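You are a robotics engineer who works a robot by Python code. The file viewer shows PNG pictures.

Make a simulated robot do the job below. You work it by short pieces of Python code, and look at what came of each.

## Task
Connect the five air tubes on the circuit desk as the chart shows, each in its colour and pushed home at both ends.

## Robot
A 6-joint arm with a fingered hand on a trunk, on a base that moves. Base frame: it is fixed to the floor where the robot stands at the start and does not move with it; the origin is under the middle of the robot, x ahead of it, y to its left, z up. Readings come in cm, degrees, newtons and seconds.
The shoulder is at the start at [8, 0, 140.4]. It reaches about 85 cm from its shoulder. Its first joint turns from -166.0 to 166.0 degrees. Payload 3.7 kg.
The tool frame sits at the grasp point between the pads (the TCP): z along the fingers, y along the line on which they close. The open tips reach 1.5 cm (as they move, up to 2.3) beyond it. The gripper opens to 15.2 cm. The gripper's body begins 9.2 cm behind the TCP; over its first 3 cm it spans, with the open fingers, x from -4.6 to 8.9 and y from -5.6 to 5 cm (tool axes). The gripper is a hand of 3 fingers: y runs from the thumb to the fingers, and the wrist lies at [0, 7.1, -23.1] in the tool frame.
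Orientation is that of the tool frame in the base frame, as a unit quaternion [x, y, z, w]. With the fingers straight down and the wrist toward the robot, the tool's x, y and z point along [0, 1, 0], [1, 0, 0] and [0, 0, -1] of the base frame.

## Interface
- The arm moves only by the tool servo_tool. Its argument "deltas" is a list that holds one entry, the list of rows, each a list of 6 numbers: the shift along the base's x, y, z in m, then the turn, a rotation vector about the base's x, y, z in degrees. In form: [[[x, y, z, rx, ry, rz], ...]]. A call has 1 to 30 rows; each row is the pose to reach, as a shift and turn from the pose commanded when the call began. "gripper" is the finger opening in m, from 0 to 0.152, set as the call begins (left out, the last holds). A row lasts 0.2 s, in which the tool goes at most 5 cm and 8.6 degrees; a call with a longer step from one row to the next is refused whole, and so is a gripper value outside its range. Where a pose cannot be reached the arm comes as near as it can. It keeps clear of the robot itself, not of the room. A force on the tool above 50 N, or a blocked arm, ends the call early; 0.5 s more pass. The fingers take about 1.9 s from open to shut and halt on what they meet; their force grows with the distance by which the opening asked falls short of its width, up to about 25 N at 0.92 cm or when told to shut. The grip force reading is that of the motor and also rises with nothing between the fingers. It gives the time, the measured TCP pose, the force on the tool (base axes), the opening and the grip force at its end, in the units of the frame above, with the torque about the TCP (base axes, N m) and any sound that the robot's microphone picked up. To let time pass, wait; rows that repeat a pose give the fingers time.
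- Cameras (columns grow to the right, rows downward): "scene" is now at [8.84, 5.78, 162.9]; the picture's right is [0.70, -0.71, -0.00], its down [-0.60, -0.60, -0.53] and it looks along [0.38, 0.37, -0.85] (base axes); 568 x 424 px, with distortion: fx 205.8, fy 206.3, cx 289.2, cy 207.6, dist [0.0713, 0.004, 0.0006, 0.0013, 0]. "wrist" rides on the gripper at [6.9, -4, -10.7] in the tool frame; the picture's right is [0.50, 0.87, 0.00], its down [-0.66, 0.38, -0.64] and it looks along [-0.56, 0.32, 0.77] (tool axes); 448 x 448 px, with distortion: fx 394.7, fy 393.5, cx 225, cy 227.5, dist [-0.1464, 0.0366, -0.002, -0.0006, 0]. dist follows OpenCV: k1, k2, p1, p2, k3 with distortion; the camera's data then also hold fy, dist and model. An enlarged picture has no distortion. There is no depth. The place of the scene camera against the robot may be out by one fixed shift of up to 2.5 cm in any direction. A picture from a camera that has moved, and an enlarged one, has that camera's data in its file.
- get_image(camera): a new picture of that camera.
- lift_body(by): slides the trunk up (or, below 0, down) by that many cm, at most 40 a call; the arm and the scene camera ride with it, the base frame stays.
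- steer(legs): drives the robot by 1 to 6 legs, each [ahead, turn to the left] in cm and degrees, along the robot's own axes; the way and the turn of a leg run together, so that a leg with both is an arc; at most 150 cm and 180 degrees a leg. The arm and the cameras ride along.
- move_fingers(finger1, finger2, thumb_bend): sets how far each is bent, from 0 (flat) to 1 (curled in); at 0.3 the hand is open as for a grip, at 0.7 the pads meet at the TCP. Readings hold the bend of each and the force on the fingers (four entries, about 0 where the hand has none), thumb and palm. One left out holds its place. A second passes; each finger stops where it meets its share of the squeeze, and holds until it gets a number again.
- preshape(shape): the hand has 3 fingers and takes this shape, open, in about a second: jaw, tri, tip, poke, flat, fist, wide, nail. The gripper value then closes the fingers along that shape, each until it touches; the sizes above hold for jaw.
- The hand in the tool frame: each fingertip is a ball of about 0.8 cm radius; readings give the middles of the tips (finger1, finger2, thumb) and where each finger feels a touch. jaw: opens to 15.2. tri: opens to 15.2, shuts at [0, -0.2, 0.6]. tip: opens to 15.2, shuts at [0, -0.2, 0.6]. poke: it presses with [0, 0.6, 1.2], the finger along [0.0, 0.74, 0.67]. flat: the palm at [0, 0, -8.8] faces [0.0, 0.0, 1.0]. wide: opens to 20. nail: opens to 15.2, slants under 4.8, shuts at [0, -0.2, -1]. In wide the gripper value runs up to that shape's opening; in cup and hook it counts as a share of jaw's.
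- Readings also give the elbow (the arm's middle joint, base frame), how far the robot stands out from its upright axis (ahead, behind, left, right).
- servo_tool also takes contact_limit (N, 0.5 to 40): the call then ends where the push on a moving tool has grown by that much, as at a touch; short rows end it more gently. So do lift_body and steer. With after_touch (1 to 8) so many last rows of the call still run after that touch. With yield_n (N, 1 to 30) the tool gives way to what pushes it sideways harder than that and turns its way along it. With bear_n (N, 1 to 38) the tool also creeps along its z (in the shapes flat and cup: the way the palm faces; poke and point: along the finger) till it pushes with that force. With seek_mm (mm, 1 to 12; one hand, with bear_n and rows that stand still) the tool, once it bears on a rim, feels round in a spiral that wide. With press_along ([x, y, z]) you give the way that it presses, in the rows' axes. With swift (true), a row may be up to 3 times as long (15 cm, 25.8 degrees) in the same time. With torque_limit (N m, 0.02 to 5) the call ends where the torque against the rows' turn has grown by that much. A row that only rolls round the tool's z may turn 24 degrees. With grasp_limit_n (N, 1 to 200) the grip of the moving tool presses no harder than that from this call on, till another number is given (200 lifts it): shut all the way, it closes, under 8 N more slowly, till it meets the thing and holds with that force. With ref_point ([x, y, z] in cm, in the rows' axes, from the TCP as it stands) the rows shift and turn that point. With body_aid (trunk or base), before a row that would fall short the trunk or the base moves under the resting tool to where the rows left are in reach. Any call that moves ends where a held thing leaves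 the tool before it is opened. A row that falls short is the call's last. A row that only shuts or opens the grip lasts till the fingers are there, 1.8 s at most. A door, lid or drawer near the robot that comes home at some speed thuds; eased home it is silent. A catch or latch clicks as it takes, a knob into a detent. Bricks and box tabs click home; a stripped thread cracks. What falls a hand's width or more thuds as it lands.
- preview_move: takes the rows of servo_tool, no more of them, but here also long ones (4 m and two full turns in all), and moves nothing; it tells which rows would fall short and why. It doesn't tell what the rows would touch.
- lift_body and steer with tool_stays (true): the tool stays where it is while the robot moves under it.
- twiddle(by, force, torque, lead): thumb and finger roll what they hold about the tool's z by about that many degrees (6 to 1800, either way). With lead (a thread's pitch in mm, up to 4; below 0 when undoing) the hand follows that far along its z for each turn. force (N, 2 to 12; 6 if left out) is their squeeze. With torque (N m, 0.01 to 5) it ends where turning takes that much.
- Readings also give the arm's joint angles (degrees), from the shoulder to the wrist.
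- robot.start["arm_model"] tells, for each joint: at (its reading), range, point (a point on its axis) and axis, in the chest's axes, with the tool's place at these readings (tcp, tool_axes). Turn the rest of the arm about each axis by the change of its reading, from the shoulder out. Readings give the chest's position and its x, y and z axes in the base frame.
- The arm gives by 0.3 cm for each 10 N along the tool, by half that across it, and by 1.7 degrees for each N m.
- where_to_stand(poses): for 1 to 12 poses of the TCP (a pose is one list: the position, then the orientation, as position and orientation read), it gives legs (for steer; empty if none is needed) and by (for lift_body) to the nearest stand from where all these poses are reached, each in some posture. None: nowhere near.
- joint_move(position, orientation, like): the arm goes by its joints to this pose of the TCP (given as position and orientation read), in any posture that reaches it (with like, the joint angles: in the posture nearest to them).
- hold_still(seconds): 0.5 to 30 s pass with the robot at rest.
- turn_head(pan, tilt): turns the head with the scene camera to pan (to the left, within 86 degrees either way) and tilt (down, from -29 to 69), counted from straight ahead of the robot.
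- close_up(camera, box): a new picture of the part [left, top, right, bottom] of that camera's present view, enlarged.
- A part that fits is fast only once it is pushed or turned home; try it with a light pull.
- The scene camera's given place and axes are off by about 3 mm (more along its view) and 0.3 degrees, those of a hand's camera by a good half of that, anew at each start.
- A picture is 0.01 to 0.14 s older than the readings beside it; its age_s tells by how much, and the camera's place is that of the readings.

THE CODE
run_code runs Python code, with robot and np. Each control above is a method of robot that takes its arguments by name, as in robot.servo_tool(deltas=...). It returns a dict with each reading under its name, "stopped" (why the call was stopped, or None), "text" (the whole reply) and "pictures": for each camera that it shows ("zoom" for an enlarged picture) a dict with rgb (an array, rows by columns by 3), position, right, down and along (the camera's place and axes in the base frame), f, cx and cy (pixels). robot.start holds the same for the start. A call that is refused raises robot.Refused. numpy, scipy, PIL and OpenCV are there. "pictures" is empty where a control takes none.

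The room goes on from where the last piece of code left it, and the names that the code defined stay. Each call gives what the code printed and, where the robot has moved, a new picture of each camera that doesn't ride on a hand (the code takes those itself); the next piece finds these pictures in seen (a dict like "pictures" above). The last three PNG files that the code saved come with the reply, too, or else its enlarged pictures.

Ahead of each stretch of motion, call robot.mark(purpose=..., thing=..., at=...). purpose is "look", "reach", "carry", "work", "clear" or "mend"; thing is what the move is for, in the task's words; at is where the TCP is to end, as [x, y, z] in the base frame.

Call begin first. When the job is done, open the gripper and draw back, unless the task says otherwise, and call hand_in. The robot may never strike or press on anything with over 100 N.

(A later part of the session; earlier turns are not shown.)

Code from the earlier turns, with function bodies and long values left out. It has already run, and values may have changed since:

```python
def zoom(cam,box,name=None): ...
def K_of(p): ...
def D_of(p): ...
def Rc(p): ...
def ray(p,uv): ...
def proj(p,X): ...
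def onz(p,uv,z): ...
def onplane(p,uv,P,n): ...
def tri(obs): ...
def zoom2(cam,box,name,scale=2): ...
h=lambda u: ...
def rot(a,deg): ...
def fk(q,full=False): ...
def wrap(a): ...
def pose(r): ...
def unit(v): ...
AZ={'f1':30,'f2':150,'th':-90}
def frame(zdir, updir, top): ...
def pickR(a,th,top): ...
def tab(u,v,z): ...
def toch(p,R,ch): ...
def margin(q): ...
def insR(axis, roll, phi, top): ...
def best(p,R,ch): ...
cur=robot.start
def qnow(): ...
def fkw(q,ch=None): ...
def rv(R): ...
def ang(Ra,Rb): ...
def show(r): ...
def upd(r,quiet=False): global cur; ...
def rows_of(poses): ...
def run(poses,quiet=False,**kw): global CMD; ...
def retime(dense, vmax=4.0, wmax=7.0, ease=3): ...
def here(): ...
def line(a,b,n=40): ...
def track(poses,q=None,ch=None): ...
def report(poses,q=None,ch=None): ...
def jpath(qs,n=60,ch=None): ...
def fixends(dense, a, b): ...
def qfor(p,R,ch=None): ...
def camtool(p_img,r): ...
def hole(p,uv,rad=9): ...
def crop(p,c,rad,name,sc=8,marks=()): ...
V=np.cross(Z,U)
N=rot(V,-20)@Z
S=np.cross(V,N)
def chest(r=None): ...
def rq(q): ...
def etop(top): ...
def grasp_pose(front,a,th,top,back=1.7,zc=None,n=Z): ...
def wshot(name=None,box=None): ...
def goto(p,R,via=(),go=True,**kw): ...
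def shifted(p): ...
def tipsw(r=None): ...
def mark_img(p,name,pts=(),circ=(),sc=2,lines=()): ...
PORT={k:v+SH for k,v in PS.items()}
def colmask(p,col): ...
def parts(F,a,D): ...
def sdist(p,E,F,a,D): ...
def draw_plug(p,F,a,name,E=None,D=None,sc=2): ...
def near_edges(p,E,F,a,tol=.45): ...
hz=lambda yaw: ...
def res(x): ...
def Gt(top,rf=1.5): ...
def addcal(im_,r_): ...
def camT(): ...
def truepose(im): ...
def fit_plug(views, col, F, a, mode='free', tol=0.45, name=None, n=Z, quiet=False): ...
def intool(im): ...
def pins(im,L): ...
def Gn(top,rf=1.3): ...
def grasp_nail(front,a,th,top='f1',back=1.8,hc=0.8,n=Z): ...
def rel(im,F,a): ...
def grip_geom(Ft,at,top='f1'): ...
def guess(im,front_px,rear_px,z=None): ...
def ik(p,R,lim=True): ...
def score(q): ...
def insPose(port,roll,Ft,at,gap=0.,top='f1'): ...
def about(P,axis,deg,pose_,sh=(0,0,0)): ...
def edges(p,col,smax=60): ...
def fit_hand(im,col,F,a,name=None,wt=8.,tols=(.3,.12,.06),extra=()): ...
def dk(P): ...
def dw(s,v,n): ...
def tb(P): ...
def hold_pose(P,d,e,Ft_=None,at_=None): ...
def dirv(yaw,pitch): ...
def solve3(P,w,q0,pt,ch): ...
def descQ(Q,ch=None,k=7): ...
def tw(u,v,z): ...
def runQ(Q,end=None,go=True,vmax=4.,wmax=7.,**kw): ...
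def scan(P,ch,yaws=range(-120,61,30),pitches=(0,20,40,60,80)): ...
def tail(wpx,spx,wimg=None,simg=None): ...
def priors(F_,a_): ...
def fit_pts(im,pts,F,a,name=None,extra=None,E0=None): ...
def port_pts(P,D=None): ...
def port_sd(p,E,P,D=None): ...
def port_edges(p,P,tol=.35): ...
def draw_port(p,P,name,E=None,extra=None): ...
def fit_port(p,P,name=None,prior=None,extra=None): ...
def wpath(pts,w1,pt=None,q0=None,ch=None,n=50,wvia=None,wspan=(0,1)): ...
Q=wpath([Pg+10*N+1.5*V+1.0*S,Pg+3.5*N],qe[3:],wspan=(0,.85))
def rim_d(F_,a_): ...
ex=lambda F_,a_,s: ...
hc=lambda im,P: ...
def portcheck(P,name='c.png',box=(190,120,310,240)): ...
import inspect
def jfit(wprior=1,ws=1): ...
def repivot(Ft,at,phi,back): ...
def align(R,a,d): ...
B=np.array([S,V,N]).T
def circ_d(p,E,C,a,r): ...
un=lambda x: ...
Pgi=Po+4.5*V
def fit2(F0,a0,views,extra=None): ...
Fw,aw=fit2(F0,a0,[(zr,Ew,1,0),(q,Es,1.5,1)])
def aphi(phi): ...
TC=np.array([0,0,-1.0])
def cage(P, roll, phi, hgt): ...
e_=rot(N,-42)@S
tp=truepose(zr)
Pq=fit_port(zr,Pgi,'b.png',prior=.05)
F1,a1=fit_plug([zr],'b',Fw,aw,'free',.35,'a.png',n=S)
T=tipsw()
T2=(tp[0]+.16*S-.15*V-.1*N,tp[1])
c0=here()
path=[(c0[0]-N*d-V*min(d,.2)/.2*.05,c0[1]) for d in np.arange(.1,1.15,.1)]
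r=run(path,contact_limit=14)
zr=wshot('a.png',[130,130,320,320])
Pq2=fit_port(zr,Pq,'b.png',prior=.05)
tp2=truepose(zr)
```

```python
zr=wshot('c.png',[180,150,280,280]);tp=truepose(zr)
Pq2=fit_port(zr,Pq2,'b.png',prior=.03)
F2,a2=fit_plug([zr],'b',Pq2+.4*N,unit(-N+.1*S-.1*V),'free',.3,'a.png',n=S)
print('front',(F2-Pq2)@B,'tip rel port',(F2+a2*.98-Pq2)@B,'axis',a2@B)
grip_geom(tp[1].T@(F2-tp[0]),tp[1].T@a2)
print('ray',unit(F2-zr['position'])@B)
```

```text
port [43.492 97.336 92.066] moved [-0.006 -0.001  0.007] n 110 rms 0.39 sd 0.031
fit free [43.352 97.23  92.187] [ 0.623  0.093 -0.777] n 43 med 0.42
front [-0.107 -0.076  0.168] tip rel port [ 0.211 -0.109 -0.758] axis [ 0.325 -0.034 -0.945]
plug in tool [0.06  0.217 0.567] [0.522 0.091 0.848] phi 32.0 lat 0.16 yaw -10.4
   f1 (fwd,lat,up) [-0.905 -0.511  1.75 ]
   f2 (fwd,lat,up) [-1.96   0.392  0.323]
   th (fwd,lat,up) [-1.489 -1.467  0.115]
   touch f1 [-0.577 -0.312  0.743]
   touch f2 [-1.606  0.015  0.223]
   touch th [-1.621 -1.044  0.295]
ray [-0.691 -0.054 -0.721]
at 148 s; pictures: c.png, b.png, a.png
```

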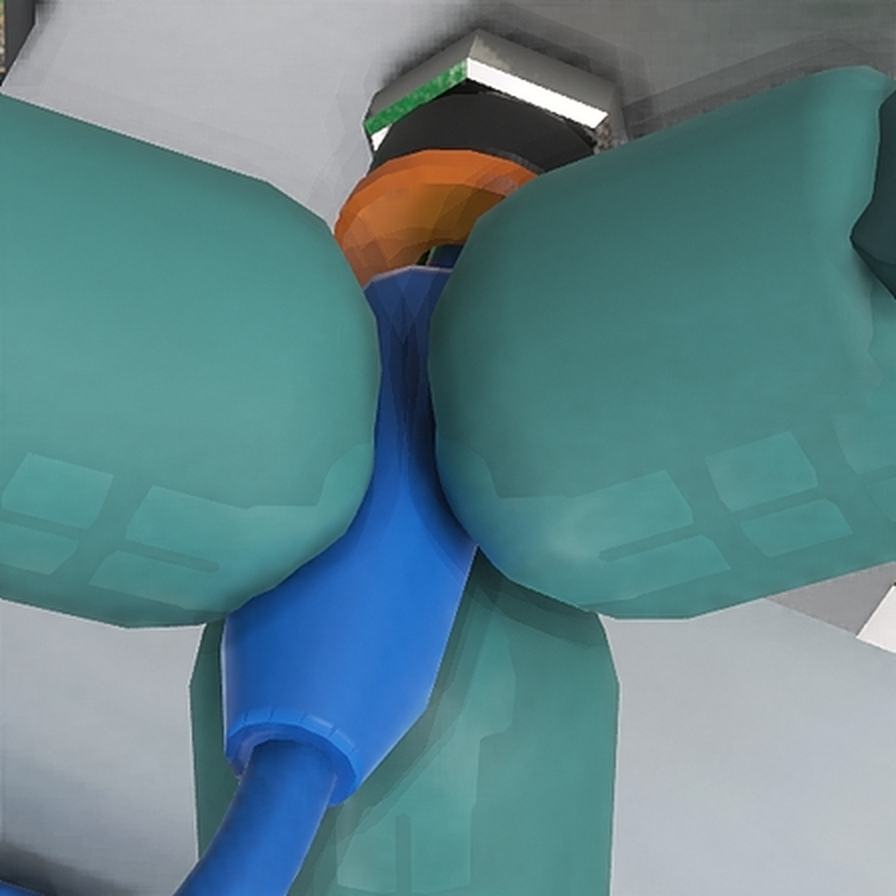

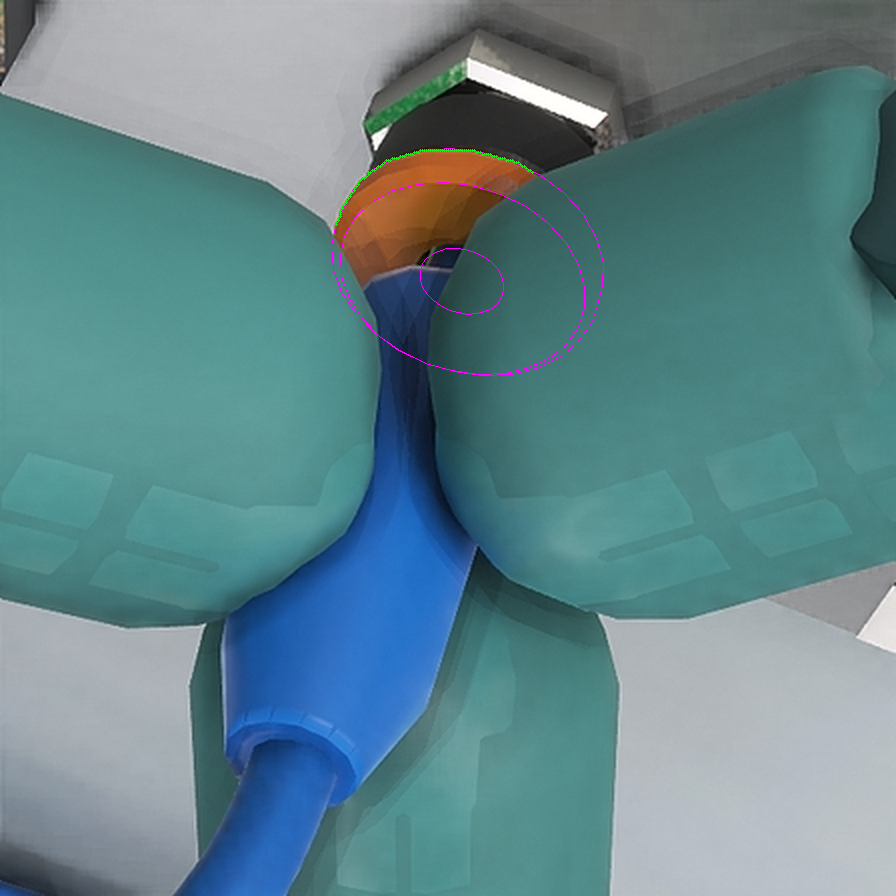

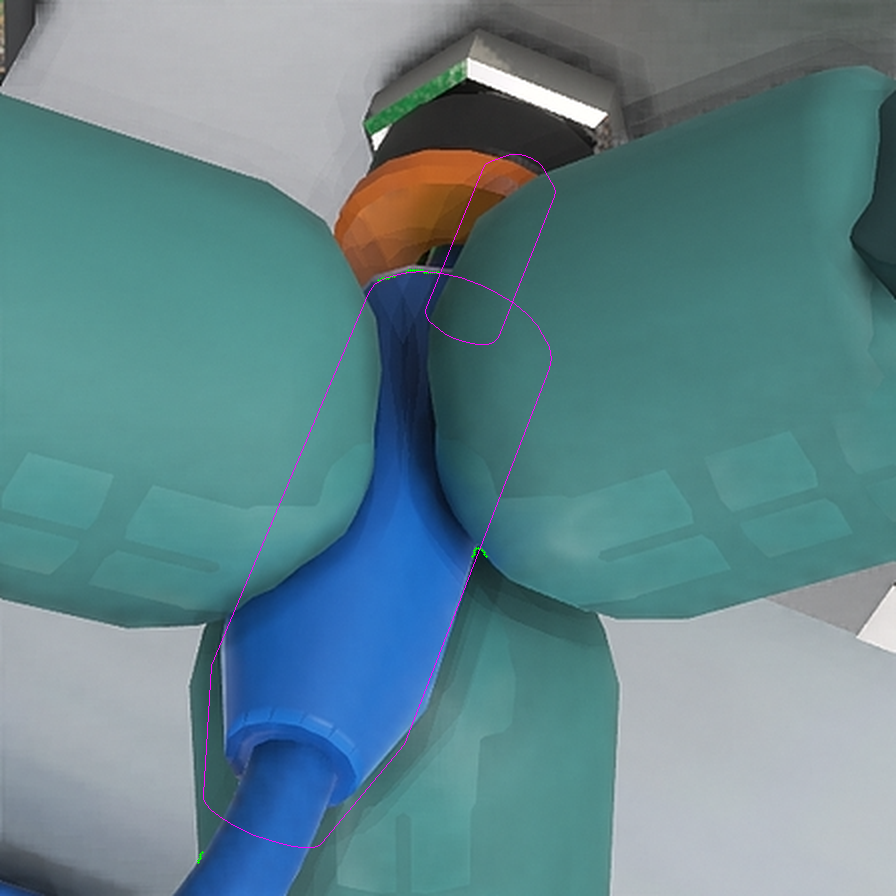

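```python
Ew=np.array([h(u) for u in [(224,630),(224,680),(225,740),(228,760),(236,775),(345,802),(356,788),(390,750),(422,711),(440,665),(460,595),(474,550),(368,287),(378,276),(410,266),(440,268),(452,271)]])
def inhole(P,w=.04):
    def g(F_,a_):
        X=F_+a_*((P-.2*N-F_)@N)/(a_@N);return [(X-P)@S/w,(X-P)@V/w]
    return g
F2,a2=fit2(Pq2+.4*N,-N,[(zr,Ew,1,0)],inhole(Pq2))
print('front',(F2-Pq2)@B,'tip rel port',(F2+a2*.98-Pq2)@B,'axis',a2@B)
grip_geom(tp[1].T@(F2-tp[0]),tp[1].T@a2);draw_plug(zr,F2,a2,'a.png',Ew)
```

```text
[-0.2 -0.2 -0.5 -0.6 -0.1  1.4  0.2  0.2 -0.9 -2.  -3.8 -4.5  0.   0.9 -0.4 -1.9 -8.1  0.   0.   0.  -0.3 -1.5] sd [0.042 0.013 0.005 0.032 0.02 ]
front [-0.022 -0.043  0.357] tip rel port [-0.006 -0.072 -0.623] axis [ 0.017 -0.03  -0.999]
plug in tool [0.095 0.14  0.375] [0.238 0.164 0.957] phi 16.8 lat 0.07 yaw 1.3
   f1 (fwd,lat,up) [-1.161 -0.03   1.473]
   f2 (fwd,lat,up) [-1.658  0.896 -0.22 ]
   th (fwd,lat,up) [-1.581 -1.032 -0.186]
   touch f1 [-0.59  -0.02   0.559]
   touch f2 [-1.383  0.445 -0.208]
   touch th [-1.65  -0.573 -0.071]
at 148 s; pictures: a.png
```

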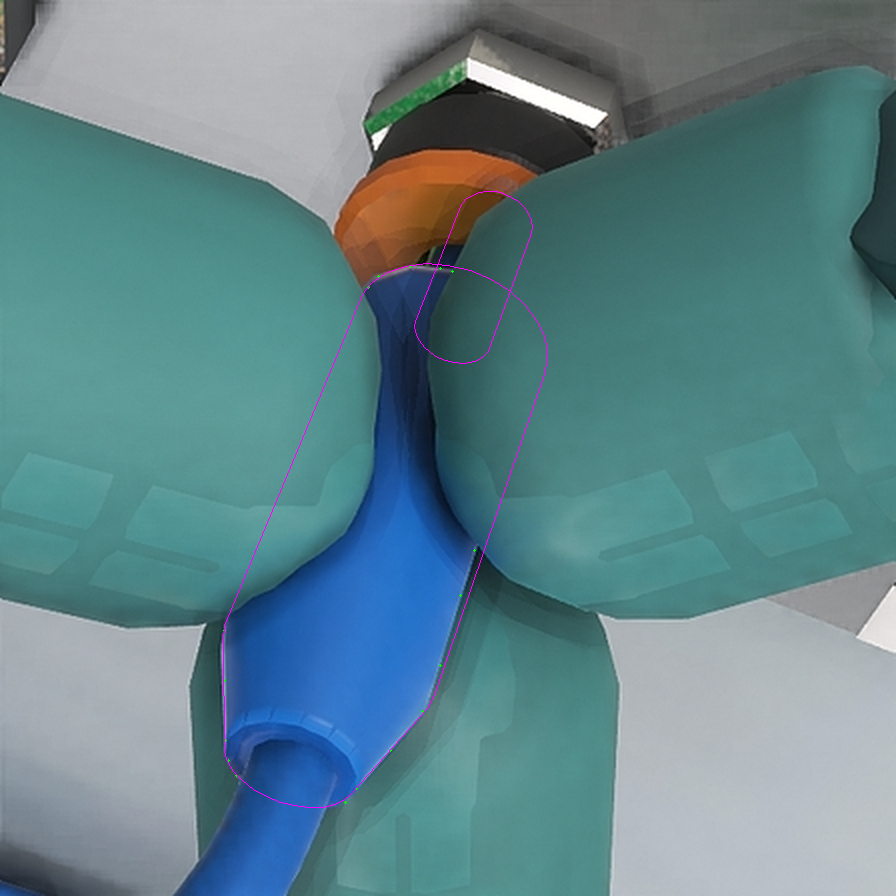

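```python
c0=here()
path=line(c0,(c0[0]+.05*S-.2*V-.35*N,c0[1]),6)[1:]
r=run(path+[path[-1]]*2,contact_limit=12)
print('F',np.array(cur['wrist_force'])@B)
zr=wshot('a.png',[180,150,280,280])
Pq2=fit_port(zr,Pq2,None,prior=.03);tp2=truepose(zr);print('cage centre rel port',(tp2[0]+tp2[1]@TC-Pq2)@B)
```

```text
t 149.1 stop None p [43.1, 97.25, 92.51] F [-4.7, -3.2, 14.6] M [-0.04, 0.01, 0.04] gap 0.94 grip 18.2 q [-42.4, 32.4, 0.0, 77.2, 25.3, -63.2, 140.7]
   tips [[0.91, 0.5, -1.1], [-0.92, 0.62, -1.19], [-0.04, -1.06, -1.22]] ff [15.9, 18.4, 0.0, 0.0, 17.4, 0.0] bend [0.74, 0.74, 0.93] chest [7.0, 44.19, 134.8]
   >> mean force: [-3.4, -3.77, 14.97]
   >> touch: [[0.49, 0.31, -0.41], [-0.53, 0.19, -1.02], [-0.07, -0.66, -1.27]]
   >> joints allow a turn about the tool's z of: [20.0, -90.0]
F [ 0.062 -2.188 15.515]
port [43.627 97.495 92.051] moved [ 0.135  0.159 -0.015] n 99 rms 0.37 sd 0.037
cage centre rel port [ 0.151 -0.225  1.558]
at 149 s; pictures: scene, a.png
```

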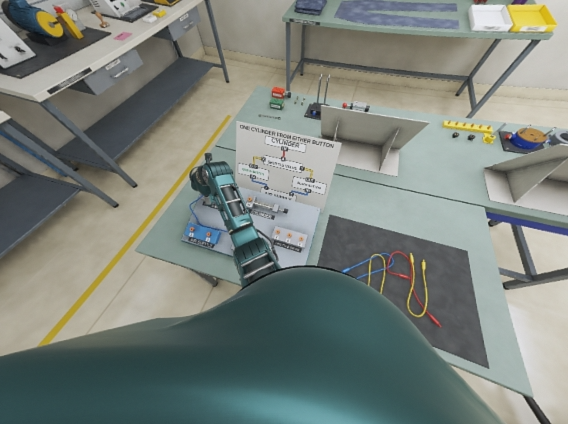

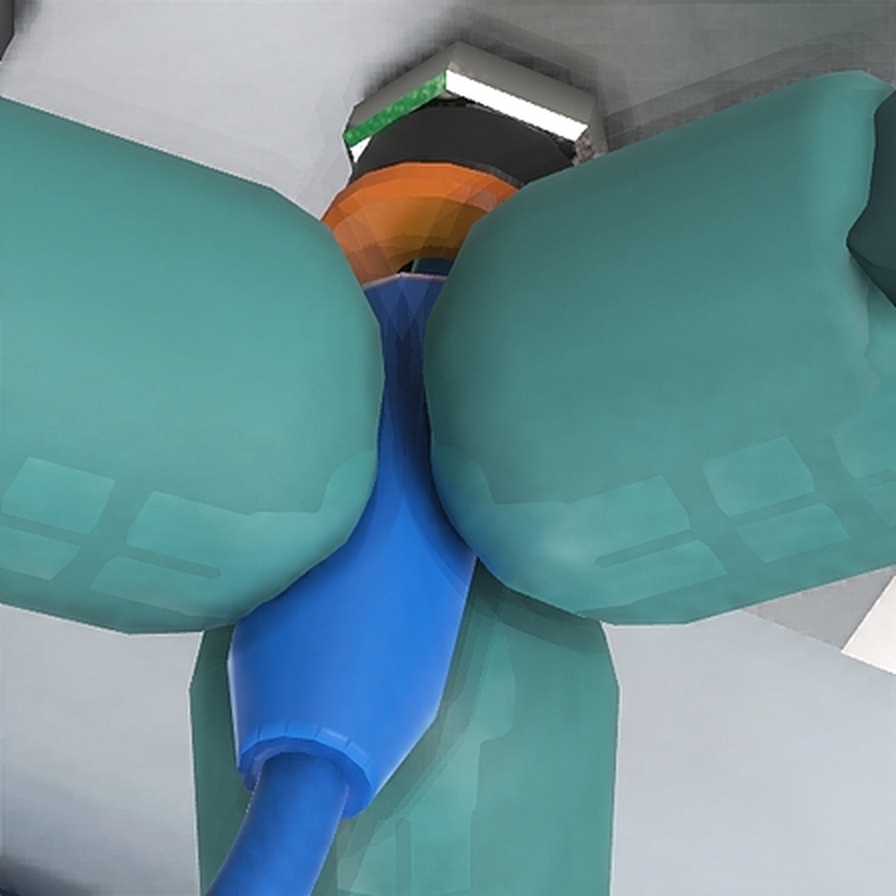

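```python
c0=here()
path=line(c0,(c0[0]+.03*S-.15*V-.8*N,c0[1]),7)[1:]
r=run(path,contact_limit=11,grasp_limit_n=25)
print('F',np.array(cur['wrist_force'])@B)
zr=wshot('a.png',[180,150,280,280])
Pq2=fit_port(zr,Pq2,None,prior=.03);tp2=truepose(zr);print('cage centre rel port',(tp2[0]+tp2[1]@TC-Pq2)@B);print(r['text'])
```

```text
t 150.6 stop None p [43.45, 97.29, 92.14] F [-7.4, -2.3, 20.6] M [-0.08, 0.0, -0.04] gap 0.99 grip 25.9 q [-42.1, 32.4, 0.0, 75.9, 25.9, -62.0, 139.7]
   tips [[1.03, 0.57, -1.15], [-0.92, 0.62, -1.19], [-0.04, -1.06, -1.22]] ff [23.7, 27.0, 0.0, 0.0, 26.5, 0.1] bend [0.74, 0.74, 0.94] chest [6.84, 44.18, 134.76]
   >> touch: [[0.37, 0.31, -0.42], [-0.46, 0.26, -0.81], [-0.12, -0.55, -0.98]]
   >> joints allow a turn about the tool's z of: [20.0, -90.0]
   >> heard: snap
F [-0.201 -0.762 21.995]
port [43.634 97.361 92.05 ] moved [ 0.007 -0.134 -0.001] n 66 rms 0.38 sd 0.030
cage centre rel port [ 0.063 -0.222  1.022]
time: 150.6
position: [43.45, 97.29, 92.14]
orientation: [0.992, 0.012, 0.061, -0.108]
wrist_force: [-7.4, -2.3, 20.6]
moment: [-0.08, 0.0, -0.04]
finger_gap: 0.99
grasp_force: 25.9
shape: nail
bend: [0.74, 0.74, 0.94]
finger forces: [23.7, 27.0, 0.0, 0.0, 26.5, 0.1]
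fingertips: [[1.03, 0.57, -1.15], [-0.92, 0.62, -1.19], [-0.04, -1.06, -1.22]]
touch: [[0.37, 0.31, -0.42], [-0.46, 0.26, -0.81], [-0.12, -0.55, -0.98]]
joint angles: [-42.1, 32.4, 0.0, 75.9, 25.9, -62.0, 139.7]
elbow: [26.86, 64.1, 107.66]
joints allow a turn about the tool's z of: [20.0, -90.0]
trunk travel left (down, up): [-70.8, 13.2]
robot x, y, heading: [7.28, 44.43, 13.9]
stands out: [56.1, 26.8, 48.6, 30.4]
chest position: [6.84, 44.18, 134.76]
chest axes: [[0.9697, 0.2443, 0.0036], [-0.2443, 0.9697, 0.0022], [-0.0029, -0.003, 1.0]]
head pan, tilt: [15.1, 58.0]
heard: snap
at 151 s; pictures: scene, a.png
```

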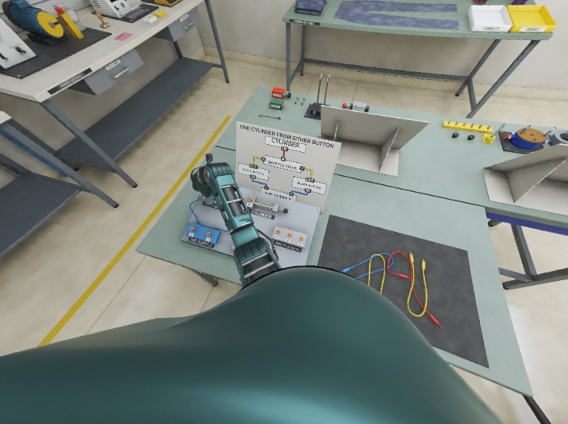

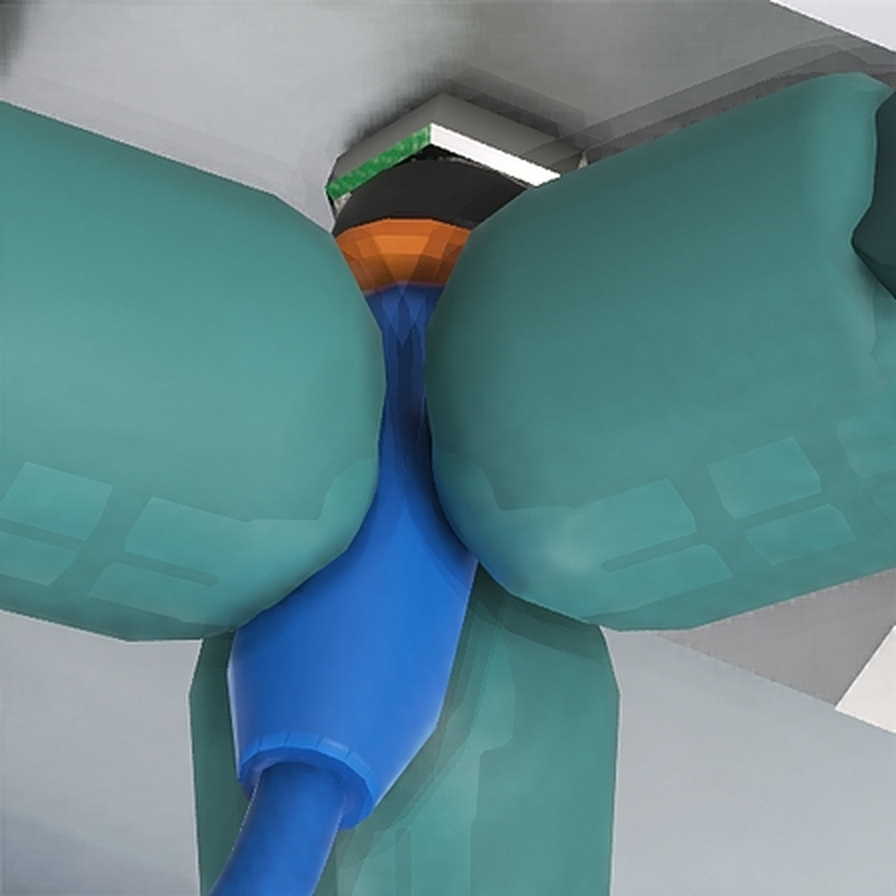

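```python
c0=here()
T=(c0[0]-.08*S+.32*V+1.5*N,c0[1])
robot.mark(purpose='work',thing='light pull on blue tube plug in green button IN',at=[float(x) for x in T[0]])
r=run(line(c0,T,6)[1:]+[T],grasp_limit_n=14)
print('F',np.array(cur['wrist_force'])@B)
zr=wshot('a.png',[180,150,280,280])
Pq2=fit_port(zr,Pq2,None,prior=.03);tp2=truepose(zr);print('cage centre rel port',(tp2[0]+tp2[1]@TC-Pq2)@B)
```

```text
t 152.0 stop None p [43.36, 97.38, 92.22] F [1.2, -0.3, 3.2] M [-0.07, -0.01, 0.01] gap 0.88 grip 14.1 q [-42.5, 32.3, 0.0, 77.3, 24.8, -63.5, 141.0]
   tips [[0.87, 0.54, -1.09], [-1.02, 0.57, -1.11], [-0.04, -1.06, -1.22]] ff [11.0, 13.1, 0.0, 0.1, 13.4, 0.0] bend [0.74, 0.74, 0.93] chest [7.25, 44.55, 134.83]
   >> touch: [[0.42, 0.32, -0.39], [-0.59, 0.19, -1.02], [-0.04, -0.56, -1.11]]
   >> joints allow a turn about the tool's z of: [20.0, -100.0]
F [ 2.142 -0.536  2.626]
port [43.559 97.504 92.058] moved [-0.075  0.143  0.007] n 73 rms 0.43 sd 0.034
cage centre rel port [ 0.195 -0.208  1.299]
at 152 s; pictures: scene, a.png
```

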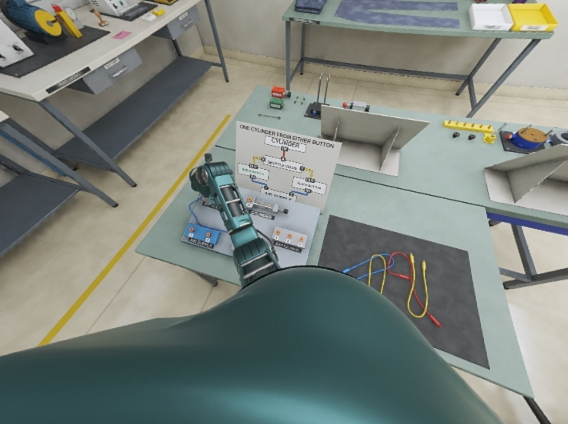

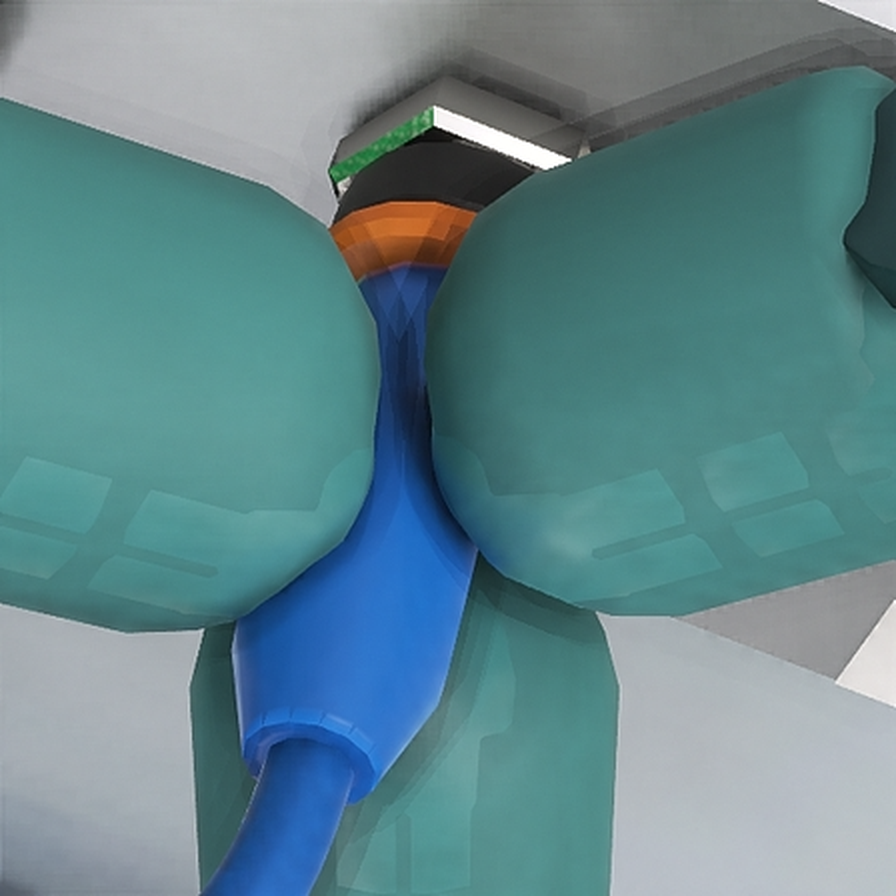

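```python
c0=here()
T=(c0[0]+.08*S+.08*V+.55*N,c0[1])
r=run(line(c0,T,4)[1:]+[T])
print('F',np.array(cur['wrist_force'])@B)
zr=wshot('a.png',[180,150,280,280])
Pq2=fit_port(zr,Pq2,None,prior=.03);tp2=truepose(zr);print('cage centre rel port',(tp2[0]+tp2[1]@TC-Pq2)@B)
```

```text
t 153.0 stop None p [43.35, 97.33, 92.28] F [3.8, -1.5, -0.4] M [-0.01, -0.03, -0.03] gap 0.8 grip 14.1 q [-42.6, 32.5, 0.0, 77.4, 24.6, -63.9, 141.4]
   tips [[1.02, 0.59, -1.04], [-1.02, 0.57, -1.11], [0.03, -1.08, -1.09]] ff [9.4, 11.7, 0.0, 0.0, 11.7, 0.0] bend [0.74, 0.74, 0.93] chest [7.45, 44.51, 134.68]
   >> touch: [[0.46, 0.29, -0.29], [-0.59, 0.21, -1.07], [-0.16, -0.6, -1.21]]
   >> joints allow a turn about the tool's z of: [20.0, -100.0]
F [ 3.077 -2.235 -1.546]
port [43.547 97.472 92.064] moved [-0.013 -0.032  0.006] n 76 rms 0.35 sd 0.031
cage centre rel port [ 0.111 -0.163  1.306]
at 153 s; pictures: scene, a.png
```

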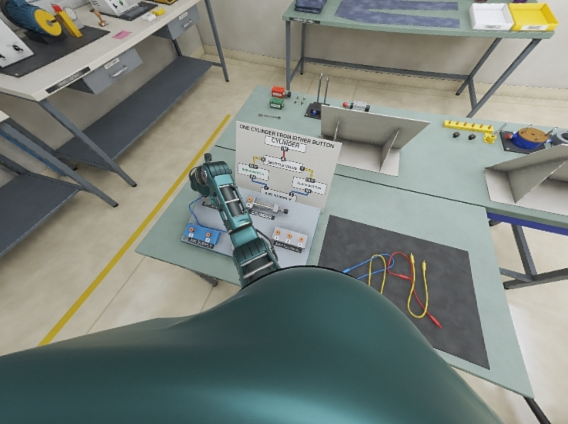

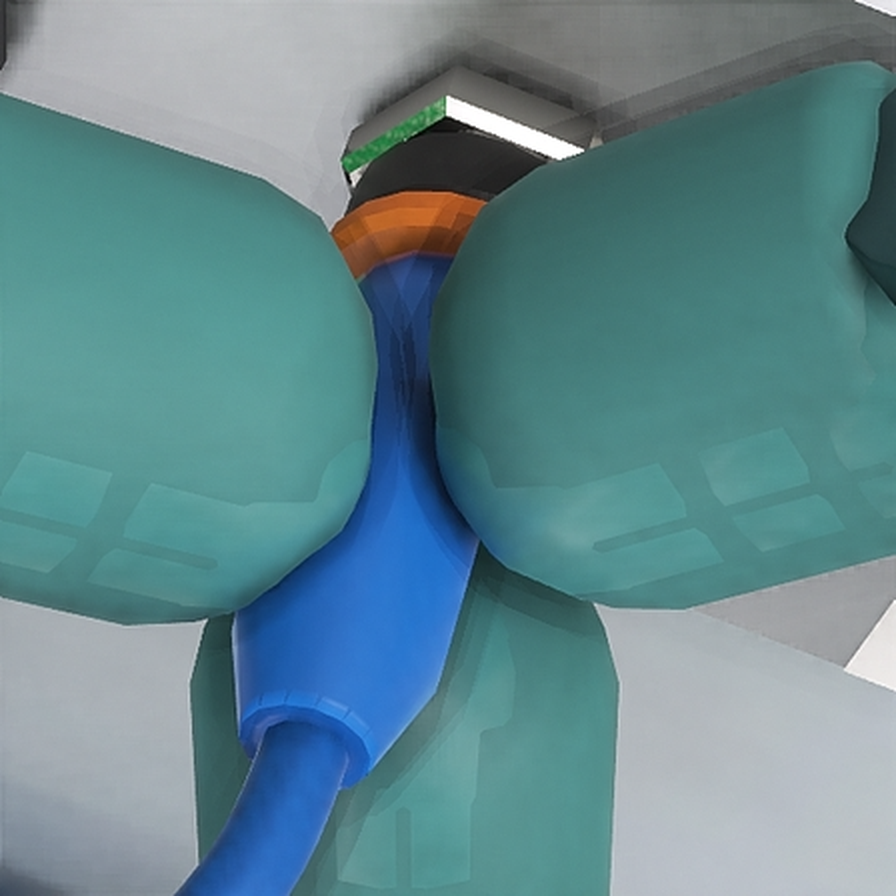

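```python
w=wshot('a.png')
s=robot.get_image(camera='scene')['pictures']['scene']
c=proj(shifted(s),dw(8,31,.5) if dw.__code__.co_argcount==3 else dw([8,31,.5]))[0];print(c)
zs=zoom2('scene',[int(c[0])-30,int(c[1])-22,int(c[0])+30,int(c[1])+22],'b.png')
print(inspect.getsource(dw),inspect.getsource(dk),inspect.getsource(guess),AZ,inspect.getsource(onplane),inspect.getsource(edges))
```

```text
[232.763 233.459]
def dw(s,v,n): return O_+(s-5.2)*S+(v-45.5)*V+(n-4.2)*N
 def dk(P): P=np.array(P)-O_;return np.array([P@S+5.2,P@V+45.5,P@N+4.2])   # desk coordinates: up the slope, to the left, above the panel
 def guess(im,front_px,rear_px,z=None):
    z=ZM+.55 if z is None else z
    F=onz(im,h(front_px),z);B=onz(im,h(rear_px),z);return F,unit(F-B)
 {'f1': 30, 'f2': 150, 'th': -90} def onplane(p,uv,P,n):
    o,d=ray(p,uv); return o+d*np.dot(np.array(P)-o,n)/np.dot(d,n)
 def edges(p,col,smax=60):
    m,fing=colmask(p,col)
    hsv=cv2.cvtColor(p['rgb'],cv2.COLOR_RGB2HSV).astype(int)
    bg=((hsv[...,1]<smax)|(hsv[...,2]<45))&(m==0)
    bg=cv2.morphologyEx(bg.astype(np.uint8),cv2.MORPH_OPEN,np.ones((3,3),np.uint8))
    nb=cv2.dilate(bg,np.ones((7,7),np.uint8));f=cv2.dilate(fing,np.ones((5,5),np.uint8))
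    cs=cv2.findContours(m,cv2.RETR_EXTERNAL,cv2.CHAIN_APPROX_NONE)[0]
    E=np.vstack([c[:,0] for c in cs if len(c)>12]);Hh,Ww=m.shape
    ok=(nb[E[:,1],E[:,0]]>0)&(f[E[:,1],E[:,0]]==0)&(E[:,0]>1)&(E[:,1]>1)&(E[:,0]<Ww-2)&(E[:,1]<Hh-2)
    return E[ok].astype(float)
at 153 s; pictures: a.png, b.png
```

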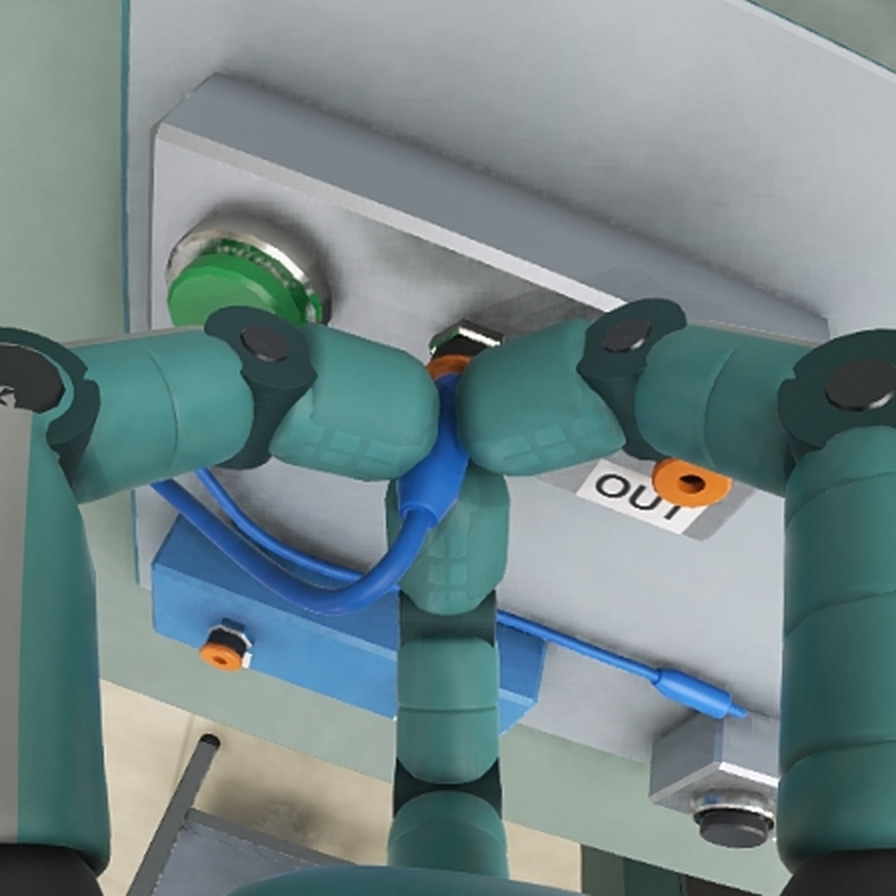

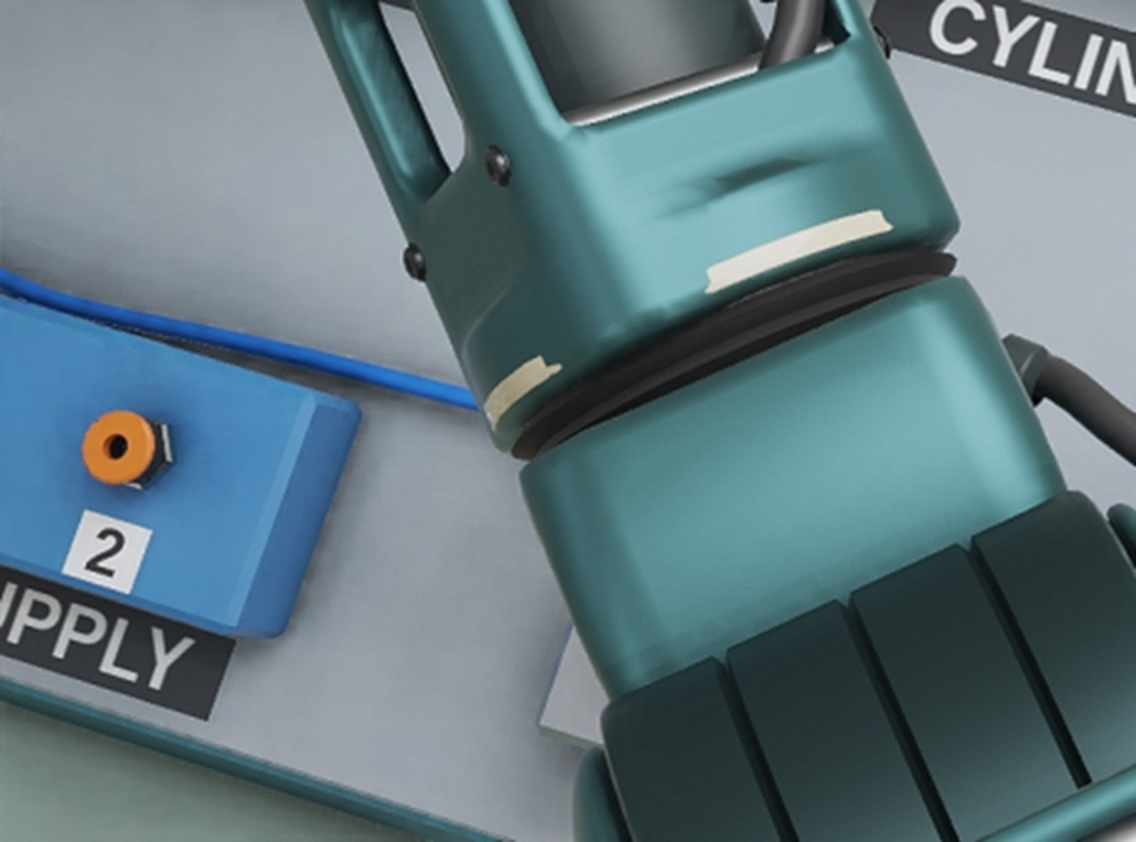

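```python
zf=wshot('a.png',[310,315,400,405])
P0=dw(8,31,.5)
Fg=onplane(w,h((728,706)),P0,N);Bg=onplane(w,h((656,678)),P0,N);print(dk(Fg),dk(Bg))
Fp,ap=fit_plug([zf],'b',Fg,unit(Fg-Bg),'level',.4,'b.png',n=N);print(dk(Fp),ap@B)
wt=intool(w)
for nm,px in (('f1',(626,336)),('f1',(860,385)),('th',(264,343)),('th',(20,378))):
    e=etop(nm);nrm=np.cross([0,0,1],e);nrm*=np.sign(nrm@wt['position'])
    X=onplane(wt,h(px),1.2*nrm,nrm);print(nm,'r %.2f z %.2f'%(X@e,X[2]))
print(cur['fingertips'])
for px,n_ in (((651,737),0),((721,716),0),((715,768),2.8),((651,790),2.8),((544,640),0),((537,706),2.8)):
    print(px,dk(onplane(w,h(px),dw(0,0,n_),N)))
```

```text
[ 6.755 28.518  0.5  ] [ 6.984 31.536  0.5  ]
fit level [35.71  82.7   84.559] [ 0.071 -0.996 -0.048] n 503 med 0.3
[ 7.521 29.201  1.001] [-0.139 -0.99  -0.   ]
f1 r 3.28 z -1.97
f1 r 5.33 z -4.52
th r 3.43 z -2.26
th r 5.57 z -4.56
[[1.02, 0.59, -1.04], [-1.02, 0.57, -1.11], [0.03, -1.08, -1.09]]
(651, 737) [ 1.616 28.864  0.   ]
(721, 716) [ 5.055 27.747  0.   ]
(715, 768) [ 6.434 28.774  2.8  ]
(651, 790) [ 3.031 29.385  2.8  ]
(544, 640) [ 6.091 35.485  0.   ]
(537, 706) [ 6.703 35.517  2.8  ]
at 153 s; pictures: a.png, b.png
```

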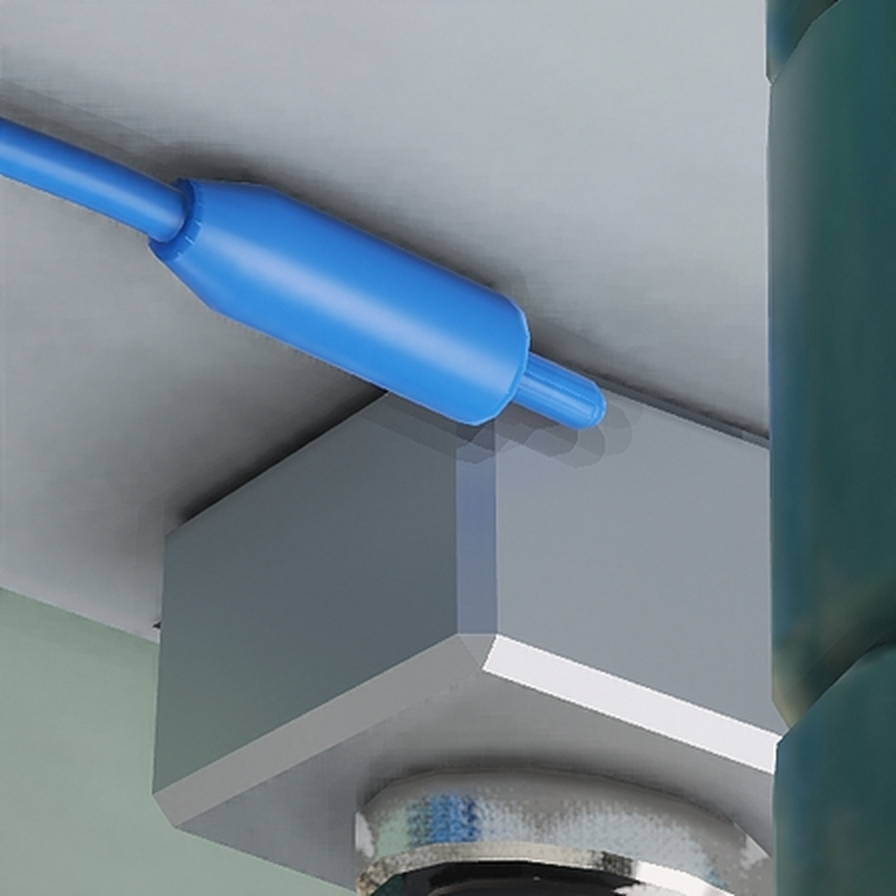

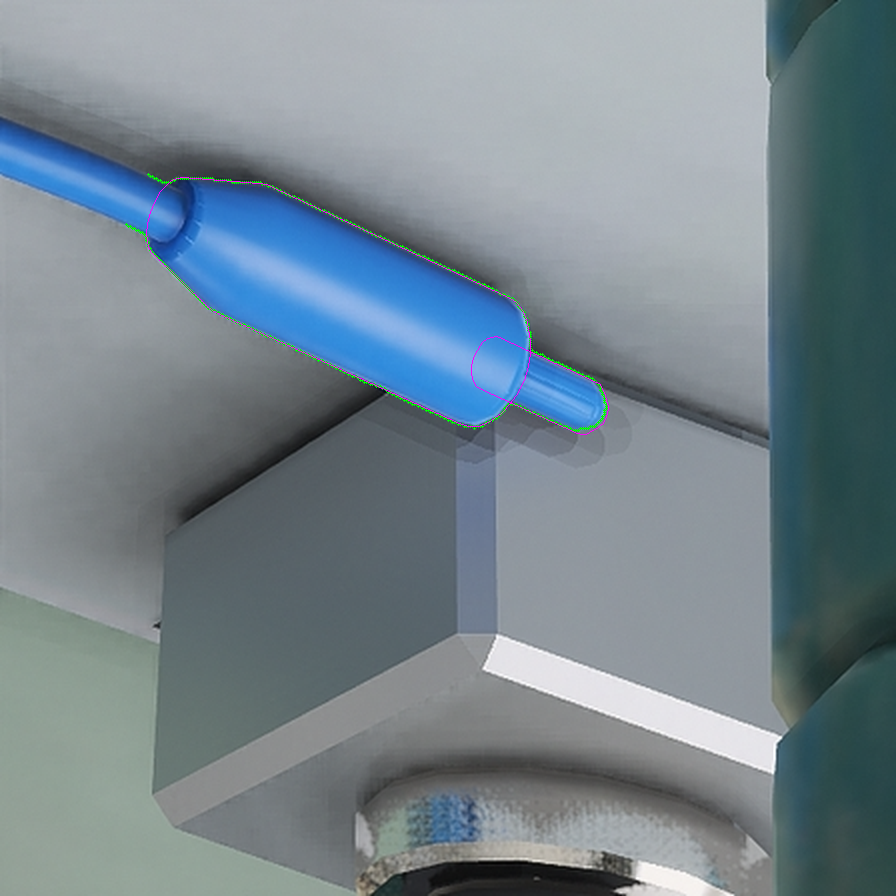

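```python
def hand_pts(r):
    # (centre, radius) balls of the nail shape at tip radius r, tool frame
    out=[]
    for nm in ('f1','f2','th'):
        e=etop(nm);t=np.cross([0,0,1.],e);z=np.array([0,0,1.])
        tip=r*e-1.0*z;k1=(r+2.2)*e-2.05*z;k2=(4.5+.82*r)*e-4.55*z;k3=4.2*e-9.5*z
        out.append((nm+'t',tip,.8));out.append((nm+'d',(tip+k1)/2,.95))
        for s_ in (-1,1):
            for a_ in np.radians(np.arange(-90,181,45)):
                d=np.cos(a_)*e+np.sin(a_)*z
                out.append((nm+'k',k1+s_*1.1*t+.9*d,.1));out.append((nm+'m',k2+s_*1.15*t+1.1*d,.1))
        for f in (.33,.66): out.append((nm+'l',k1+f*(k2-k1),1.05));out.append((nm+'p',k2+f*(k3-k2),1.4))
    out.append(('cam',np.array([6.9,-4,-11.5]),2.2))
    return out
BOX={'sup':(2.4,7.1,35.3,48.6,2.9),'blk':(2.4,7.0,15.5,29.3,2.9),'grn':(17.5,22,35.5,48.4,2.9),'shu':(10.4,15,1.5,15.4,2.9),'cyl':(19.4,25,8,29.5,3.2),'bbut':(3.5,6.1,25.3,27.9,4.5),'gbut':(18.7,21.3,45.2,47.8,4.5)}
def boxd(P,b):
    d=np.array([max(b[0]-P[0],0,P[0]-b[1]),max(b[2]-P[1],0,P[1]-b[3]),max(0,P[2]-b[4])]);return np.linalg.norm(d)
def clear(T,r,extra={}):
    res=[]
    obs=dict(BOX);obs.update(extra)
    for k,P in PORT.items():
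        c=dk(P);obs[k]=(c[0]-.7,c[0]+.7,c[1]-.7,c[1]+.7,7.2 if k in DONE else 4.3)
    for nm,c,ra in hand_pts(r):
        P=dk(T[0]+T[1]@c)
        for k,b in obs.items(): res.append((round(boxd(P,b)-ra,2),nm,k))
    res.sort();o=[];[o.append(x) for x in res if (x[1],x[2]) not in [(y[1],y[2]) for y in o] and len(o)<3];return [(float(a),b,c) for a,b,c in o]
DONE=['gIN']
def skew_grasp(F,a,skew,th,top,back=1.5,hc=.3,n=N):
    a2=rot(n,skew)@a;return grasp_nail(F-back*a+back*a2,a2,th,top,back,hc,n)
Fp2=dw(7.4,29.1,.9)
for sk in (0,10,20,28):
  for top in ('f1','th','f2'):
    T=skew_grasp(Fp2,ap,sk,20,top);s_,q_=best(*T,chest())
    print(sk,top,round(s_),rq(q_) if q_ is not None else None,clear(T,1.75))
```

```text
0 f1 33 (-66, 17, 81, -51, -80, -139) [(-0.77, 'f1d', 'blk'), (-0.51, 'f1t', 'blk'), (-0.1, 'f1k', 'bbut')]
0 th -99 None [(-0.77, 'thd', 'blk'), (-0.51, 'tht', 'blk'), (-0.1, 'f1m', 'sup')]
0 f2 10 (-51, 25, 78, 15, -105, 100) [(-0.77, 'f2d', 'blk'), (-0.51, 'f2t', 'blk'), (-0.1, 'f2k', 'bbut')]
10 f1 24 (-66, 15, 84, -49, -76, -148) [(-0.23, 'f1d', 'blk'), (-0.11, 'f1t', 'blk'), (-0.09, 'f1k', 'blk')]
10 th -99 None [(-0.23, 'thd', 'blk'), (-0.11, 'tht', 'blk'), (-0.09, 'thk', 'blk')]
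10 f2 6 (-53, 26, 76, 13, -109, 93) [(-0.23, 'f2d', 'blk'), (-0.11, 'f2t', 'blk'), (-0.09, 'f2k', 'blk')]
20 f1 15 (-66, 13, 87, -46, -71, -157) [(0.18, 'f1k', 'blk'), (0.28, 'f1t', 'blk'), (0.3, 'f1d', 'blk')]
20 th -99 None [(0.18, 'thk', 'blk'), (0.28, 'tht', 'blk'), (0.3, 'thd', 'blk')]
20 f2 3 (-54, 27, 74, 10, -112, 84) [(0.18, 'f2k', 'blk'), (0.28, 'f2t', 'blk'), (0.3, 'f2d', 'blk')]
28 f1 7 (-66, 11, 89, -43, -68, -165) [(0.17, 'f2t', 'blk'), (0.2, 'f2k', 'blk'), (0.34, 'f2d', 'blk')]
28 th -99 None [(0.17, 'f1t', 'blk'), (0.2, 'f1k', 'blk'), (0.34, 'f1d', 'blk')]
28 f2 1 (-55, 27, 73, 7, -114, 78) [(0.17, 'tht', 'blk'), (0.2, 'thk', 'blk'), (0.34, 'thd', 'blk')]
at 153 s; pictures: none, as the robot has not moved
```

```python
def cagePose(P,roll,phi,hgt,top):
    a=np.sin(np.radians(max(phi,.01)))*etop(top)+np.cos(np.radians(phi))*np.array([0,0,1.])
    return insPose(P,roll,TC,a,hgt,top)
def bq(T,ch=None):
    s_,q_=best(*T,ch or chest());return (round(s_),rq(q_)) if q_ is not None else None
ch0=chest()
for tz in (125,135,141,147.5):
    ch=(np.r_[ch0[0][:2],tz],ch0[1]);print('trunk',tz)
    for top in ('f1','th','f2'):
        T=skew_grasp(Fp2,ap,20,20,top)
        print('  ',top,bq(T,ch),' s1:',[(ro,bq(cagePose(PORT['s1'],ro,20,2.0,top),ch)) for ro in (-45,-80,-120,-160)])
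```

```text
trunk 125
   f1 (1, (-66, 17, 103, -43, -86, -171))  s1: [(-45, (7, (-58, 25, 101, 13, -72, 165))), (-80, (18, (-68, 19, 105, -25, -63, -154))), (-120, (36, (-78, 23, 92, -64, -79, -105))), (-160, (7, (-82, 38, 65, -74, -108, -68)))]
   th None  s1: [(-45, (0, (-69, 41, 77, -41, -115, -80))), (-80, None), (-120, None), (-160, None)]
   f2 None  s1: [(-45, None), (-80, (8, (-55, 33, 91, 38, -107, 82))), (-120, (36, (-62, 21, 105, 18, -79, 113))), (-160, (12, (-74, 20, 100, -23, -61, 160)))]
trunk 135
   f1 (15, (-66, 13, 86, -46, -71, -157))  s1: [(-45, (12, (-58, 20, 87, 15, -54, 160))), (-80, (30, (-68, 14, 89, -32, -45, -142))), (-120, (44, (-78, 21, 74, -69, -71, -86))), (-160, (9, (-82, 41, 37, -68, -99, -43)))]
   th None  s1: [(-45, (15, (-69, 37, 62, -37, -100, -68))), (-80, (5, (-69, 36, 64, -30, -110, -33))), (-120, (2, (-70, 36, 63, -15, -113, 11))), (-160, (10, (-70, 37, 62, -3, -105, 53)))]
   f2 (4, (-54, 27, 73, 10, -111, 84))  s1: [(-45, (5, (-55, 44, 50, 29, -110, 42))), (-80, (23, (-55, 28, 77, 36, -92, 71))), (-120, (50, (-62, 16, 90, 21, -60, 106))), (-160, (0, (-74, 16, 84, -30, -43, 172)))]
trunk 141
   f1 (26, (-66, 14, 72, -50, -62, -146))  s1: [(-45, (17, (-58, 19, 75, 18, -41, 155))), (-80, (25, (-68, 15, 76, -41, -35, -129))), (-120, (30, (-78, 23, 58, -74, -66, -71))), (-160, None)]
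   th None  s1: [(-45, (18, (-69, 38, 46, -37, -89, -59))), (-80, (18, (-69, 37, 48, -28, -97, -26))), (-120, (16, (-70, 37, 48, -14, -99, 15))), (-160, (17, (-70, 38, 45, -3, -90, 54)))]
   f2 (17, (-54, 28, 59, 9, -98, 82))  s1: [(-45, (-2, (-55, 49, 26, 27, -93, 33))), (-80, (33, (-55, 27, 65, 36, -82, 63))), (-120, (38, (-62, 16, 77, 25, -48, 100))), (-160, (-42, (-74, 17, 69, 139, 32, 5)))]
trunk 147.5
   f1 (20, (-66, 19, 48, -60, -52, -128))  s1: [(-45, (16, (-58, 22, 56, 28, -26, 143))), (-80, (14, (-68, 18, 56, -65, -24, -102))), (-120, None), (-160, None)]
   th None  s1: [(-45, None), (-80, None), (-120, None), (-160, None)]
   f2 (-1, (-54, 36, 27, 9, -75, 78))  s1: [(-45, None), (-80, (14, (-55, 32, 42, 39, -67, 52))), (-120, (24, (-62, 19, 58, 34, -34, 88))), (-160, (11, (-74, 23, 45, -72, -21, -141)))]
at 153 s; pictures: none, as the robot has not moved
```

```python
zf0=zf;w0=w
c0=here()
T=(c0[0]+.1*S-.08*V+.45*N,c0[1])
r=run(line(c0,T,3)[1:]+[T]*2)
print('F',np.array(cur['wrist_force'])@B)
zr=wshot('a.png',[180,150,280,280])
# plan only
TG=skew_grasp(Fp2,ap,20,20,'f1');TH=(TG[0]+6*N,TG[1])
c0=here();up=(c0[0]+9*N+1.0*e_,c0[1])
qa=qfor(*up);qb=qfor(*TH);print(rq(qa),rq(qb))
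pu=up[0]+up[1]@TC
Q=wpath([dw(16,36,17),dw(10,32,15),TH[0]+TH[1]@TC],qb[3:],pt=TC,q0=qa,n=70,wspan=(0,.9))
for q_ in Q[::6]:
    T=fkw(q_);print(rq(q_),np.round(dk(T[0]+T[1]@TC),1),'tilt %.0f'%np.degrees(np.arccos(-T[1][:,2]@N)),'lowest',np.round(min(dk(T[0]+T[1]@c)[2]-ra for _,c,ra in hand_pts(2.3)),1))
```

```text
t 153.9 stop None p [43.31, 97.32, 92.5] F [4.8, -0.9, -3.9] M [-0.03, -0.01, -0.01] gap 0.72 grip 14.0 q [-42.6, 32.4, 0.0, 78.1, 24.4, -64.6, 141.7]
   tips [[0.85, 0.47, -1.02], [-0.98, 0.56, -0.98], [0.03, -1.08, -1.09]] ff [8.4, 10.4, 0.1, 0.1, 9.7, 0.0] bend [0.74, 0.74, 0.92] chest [7.36, 44.68, 134.75]
   >> mean force: [5.14, -0.14, -4.02]
   >> touch: [[0.37, 0.21, -0.29], [-0.68, 0.25, -1.05], [-0.12, -0.63, -1.07]]
   >> joints allow a turn about the tool's z of: [20.0, -100.0]
F [ 2.914 -1.848 -5.211]
(-44, 35, 95, 21, -82, 151) (-69, 13, 99, -45, -82, -164)
Traceback (most recent call last):
  File "code115", line 12, in <module>
    Q=wpath([dw(16,36,17),dw(10,32,15),TH[0]+TH[1]@TC],qb[3:],pt=TC,q0=qa,n=70,wspan=(0,.9))
  File "code79", line 10, in wpath
    if er>.1: raise ValueError(f'position error {er:.1f}')
              ^^^^^^^^^^^^^^^^^^^^^^^^^^^^^^^^^^^^^^^^^^^^
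ValueError: position error 67.0
at 154 s; pictures: scene, a.png
```

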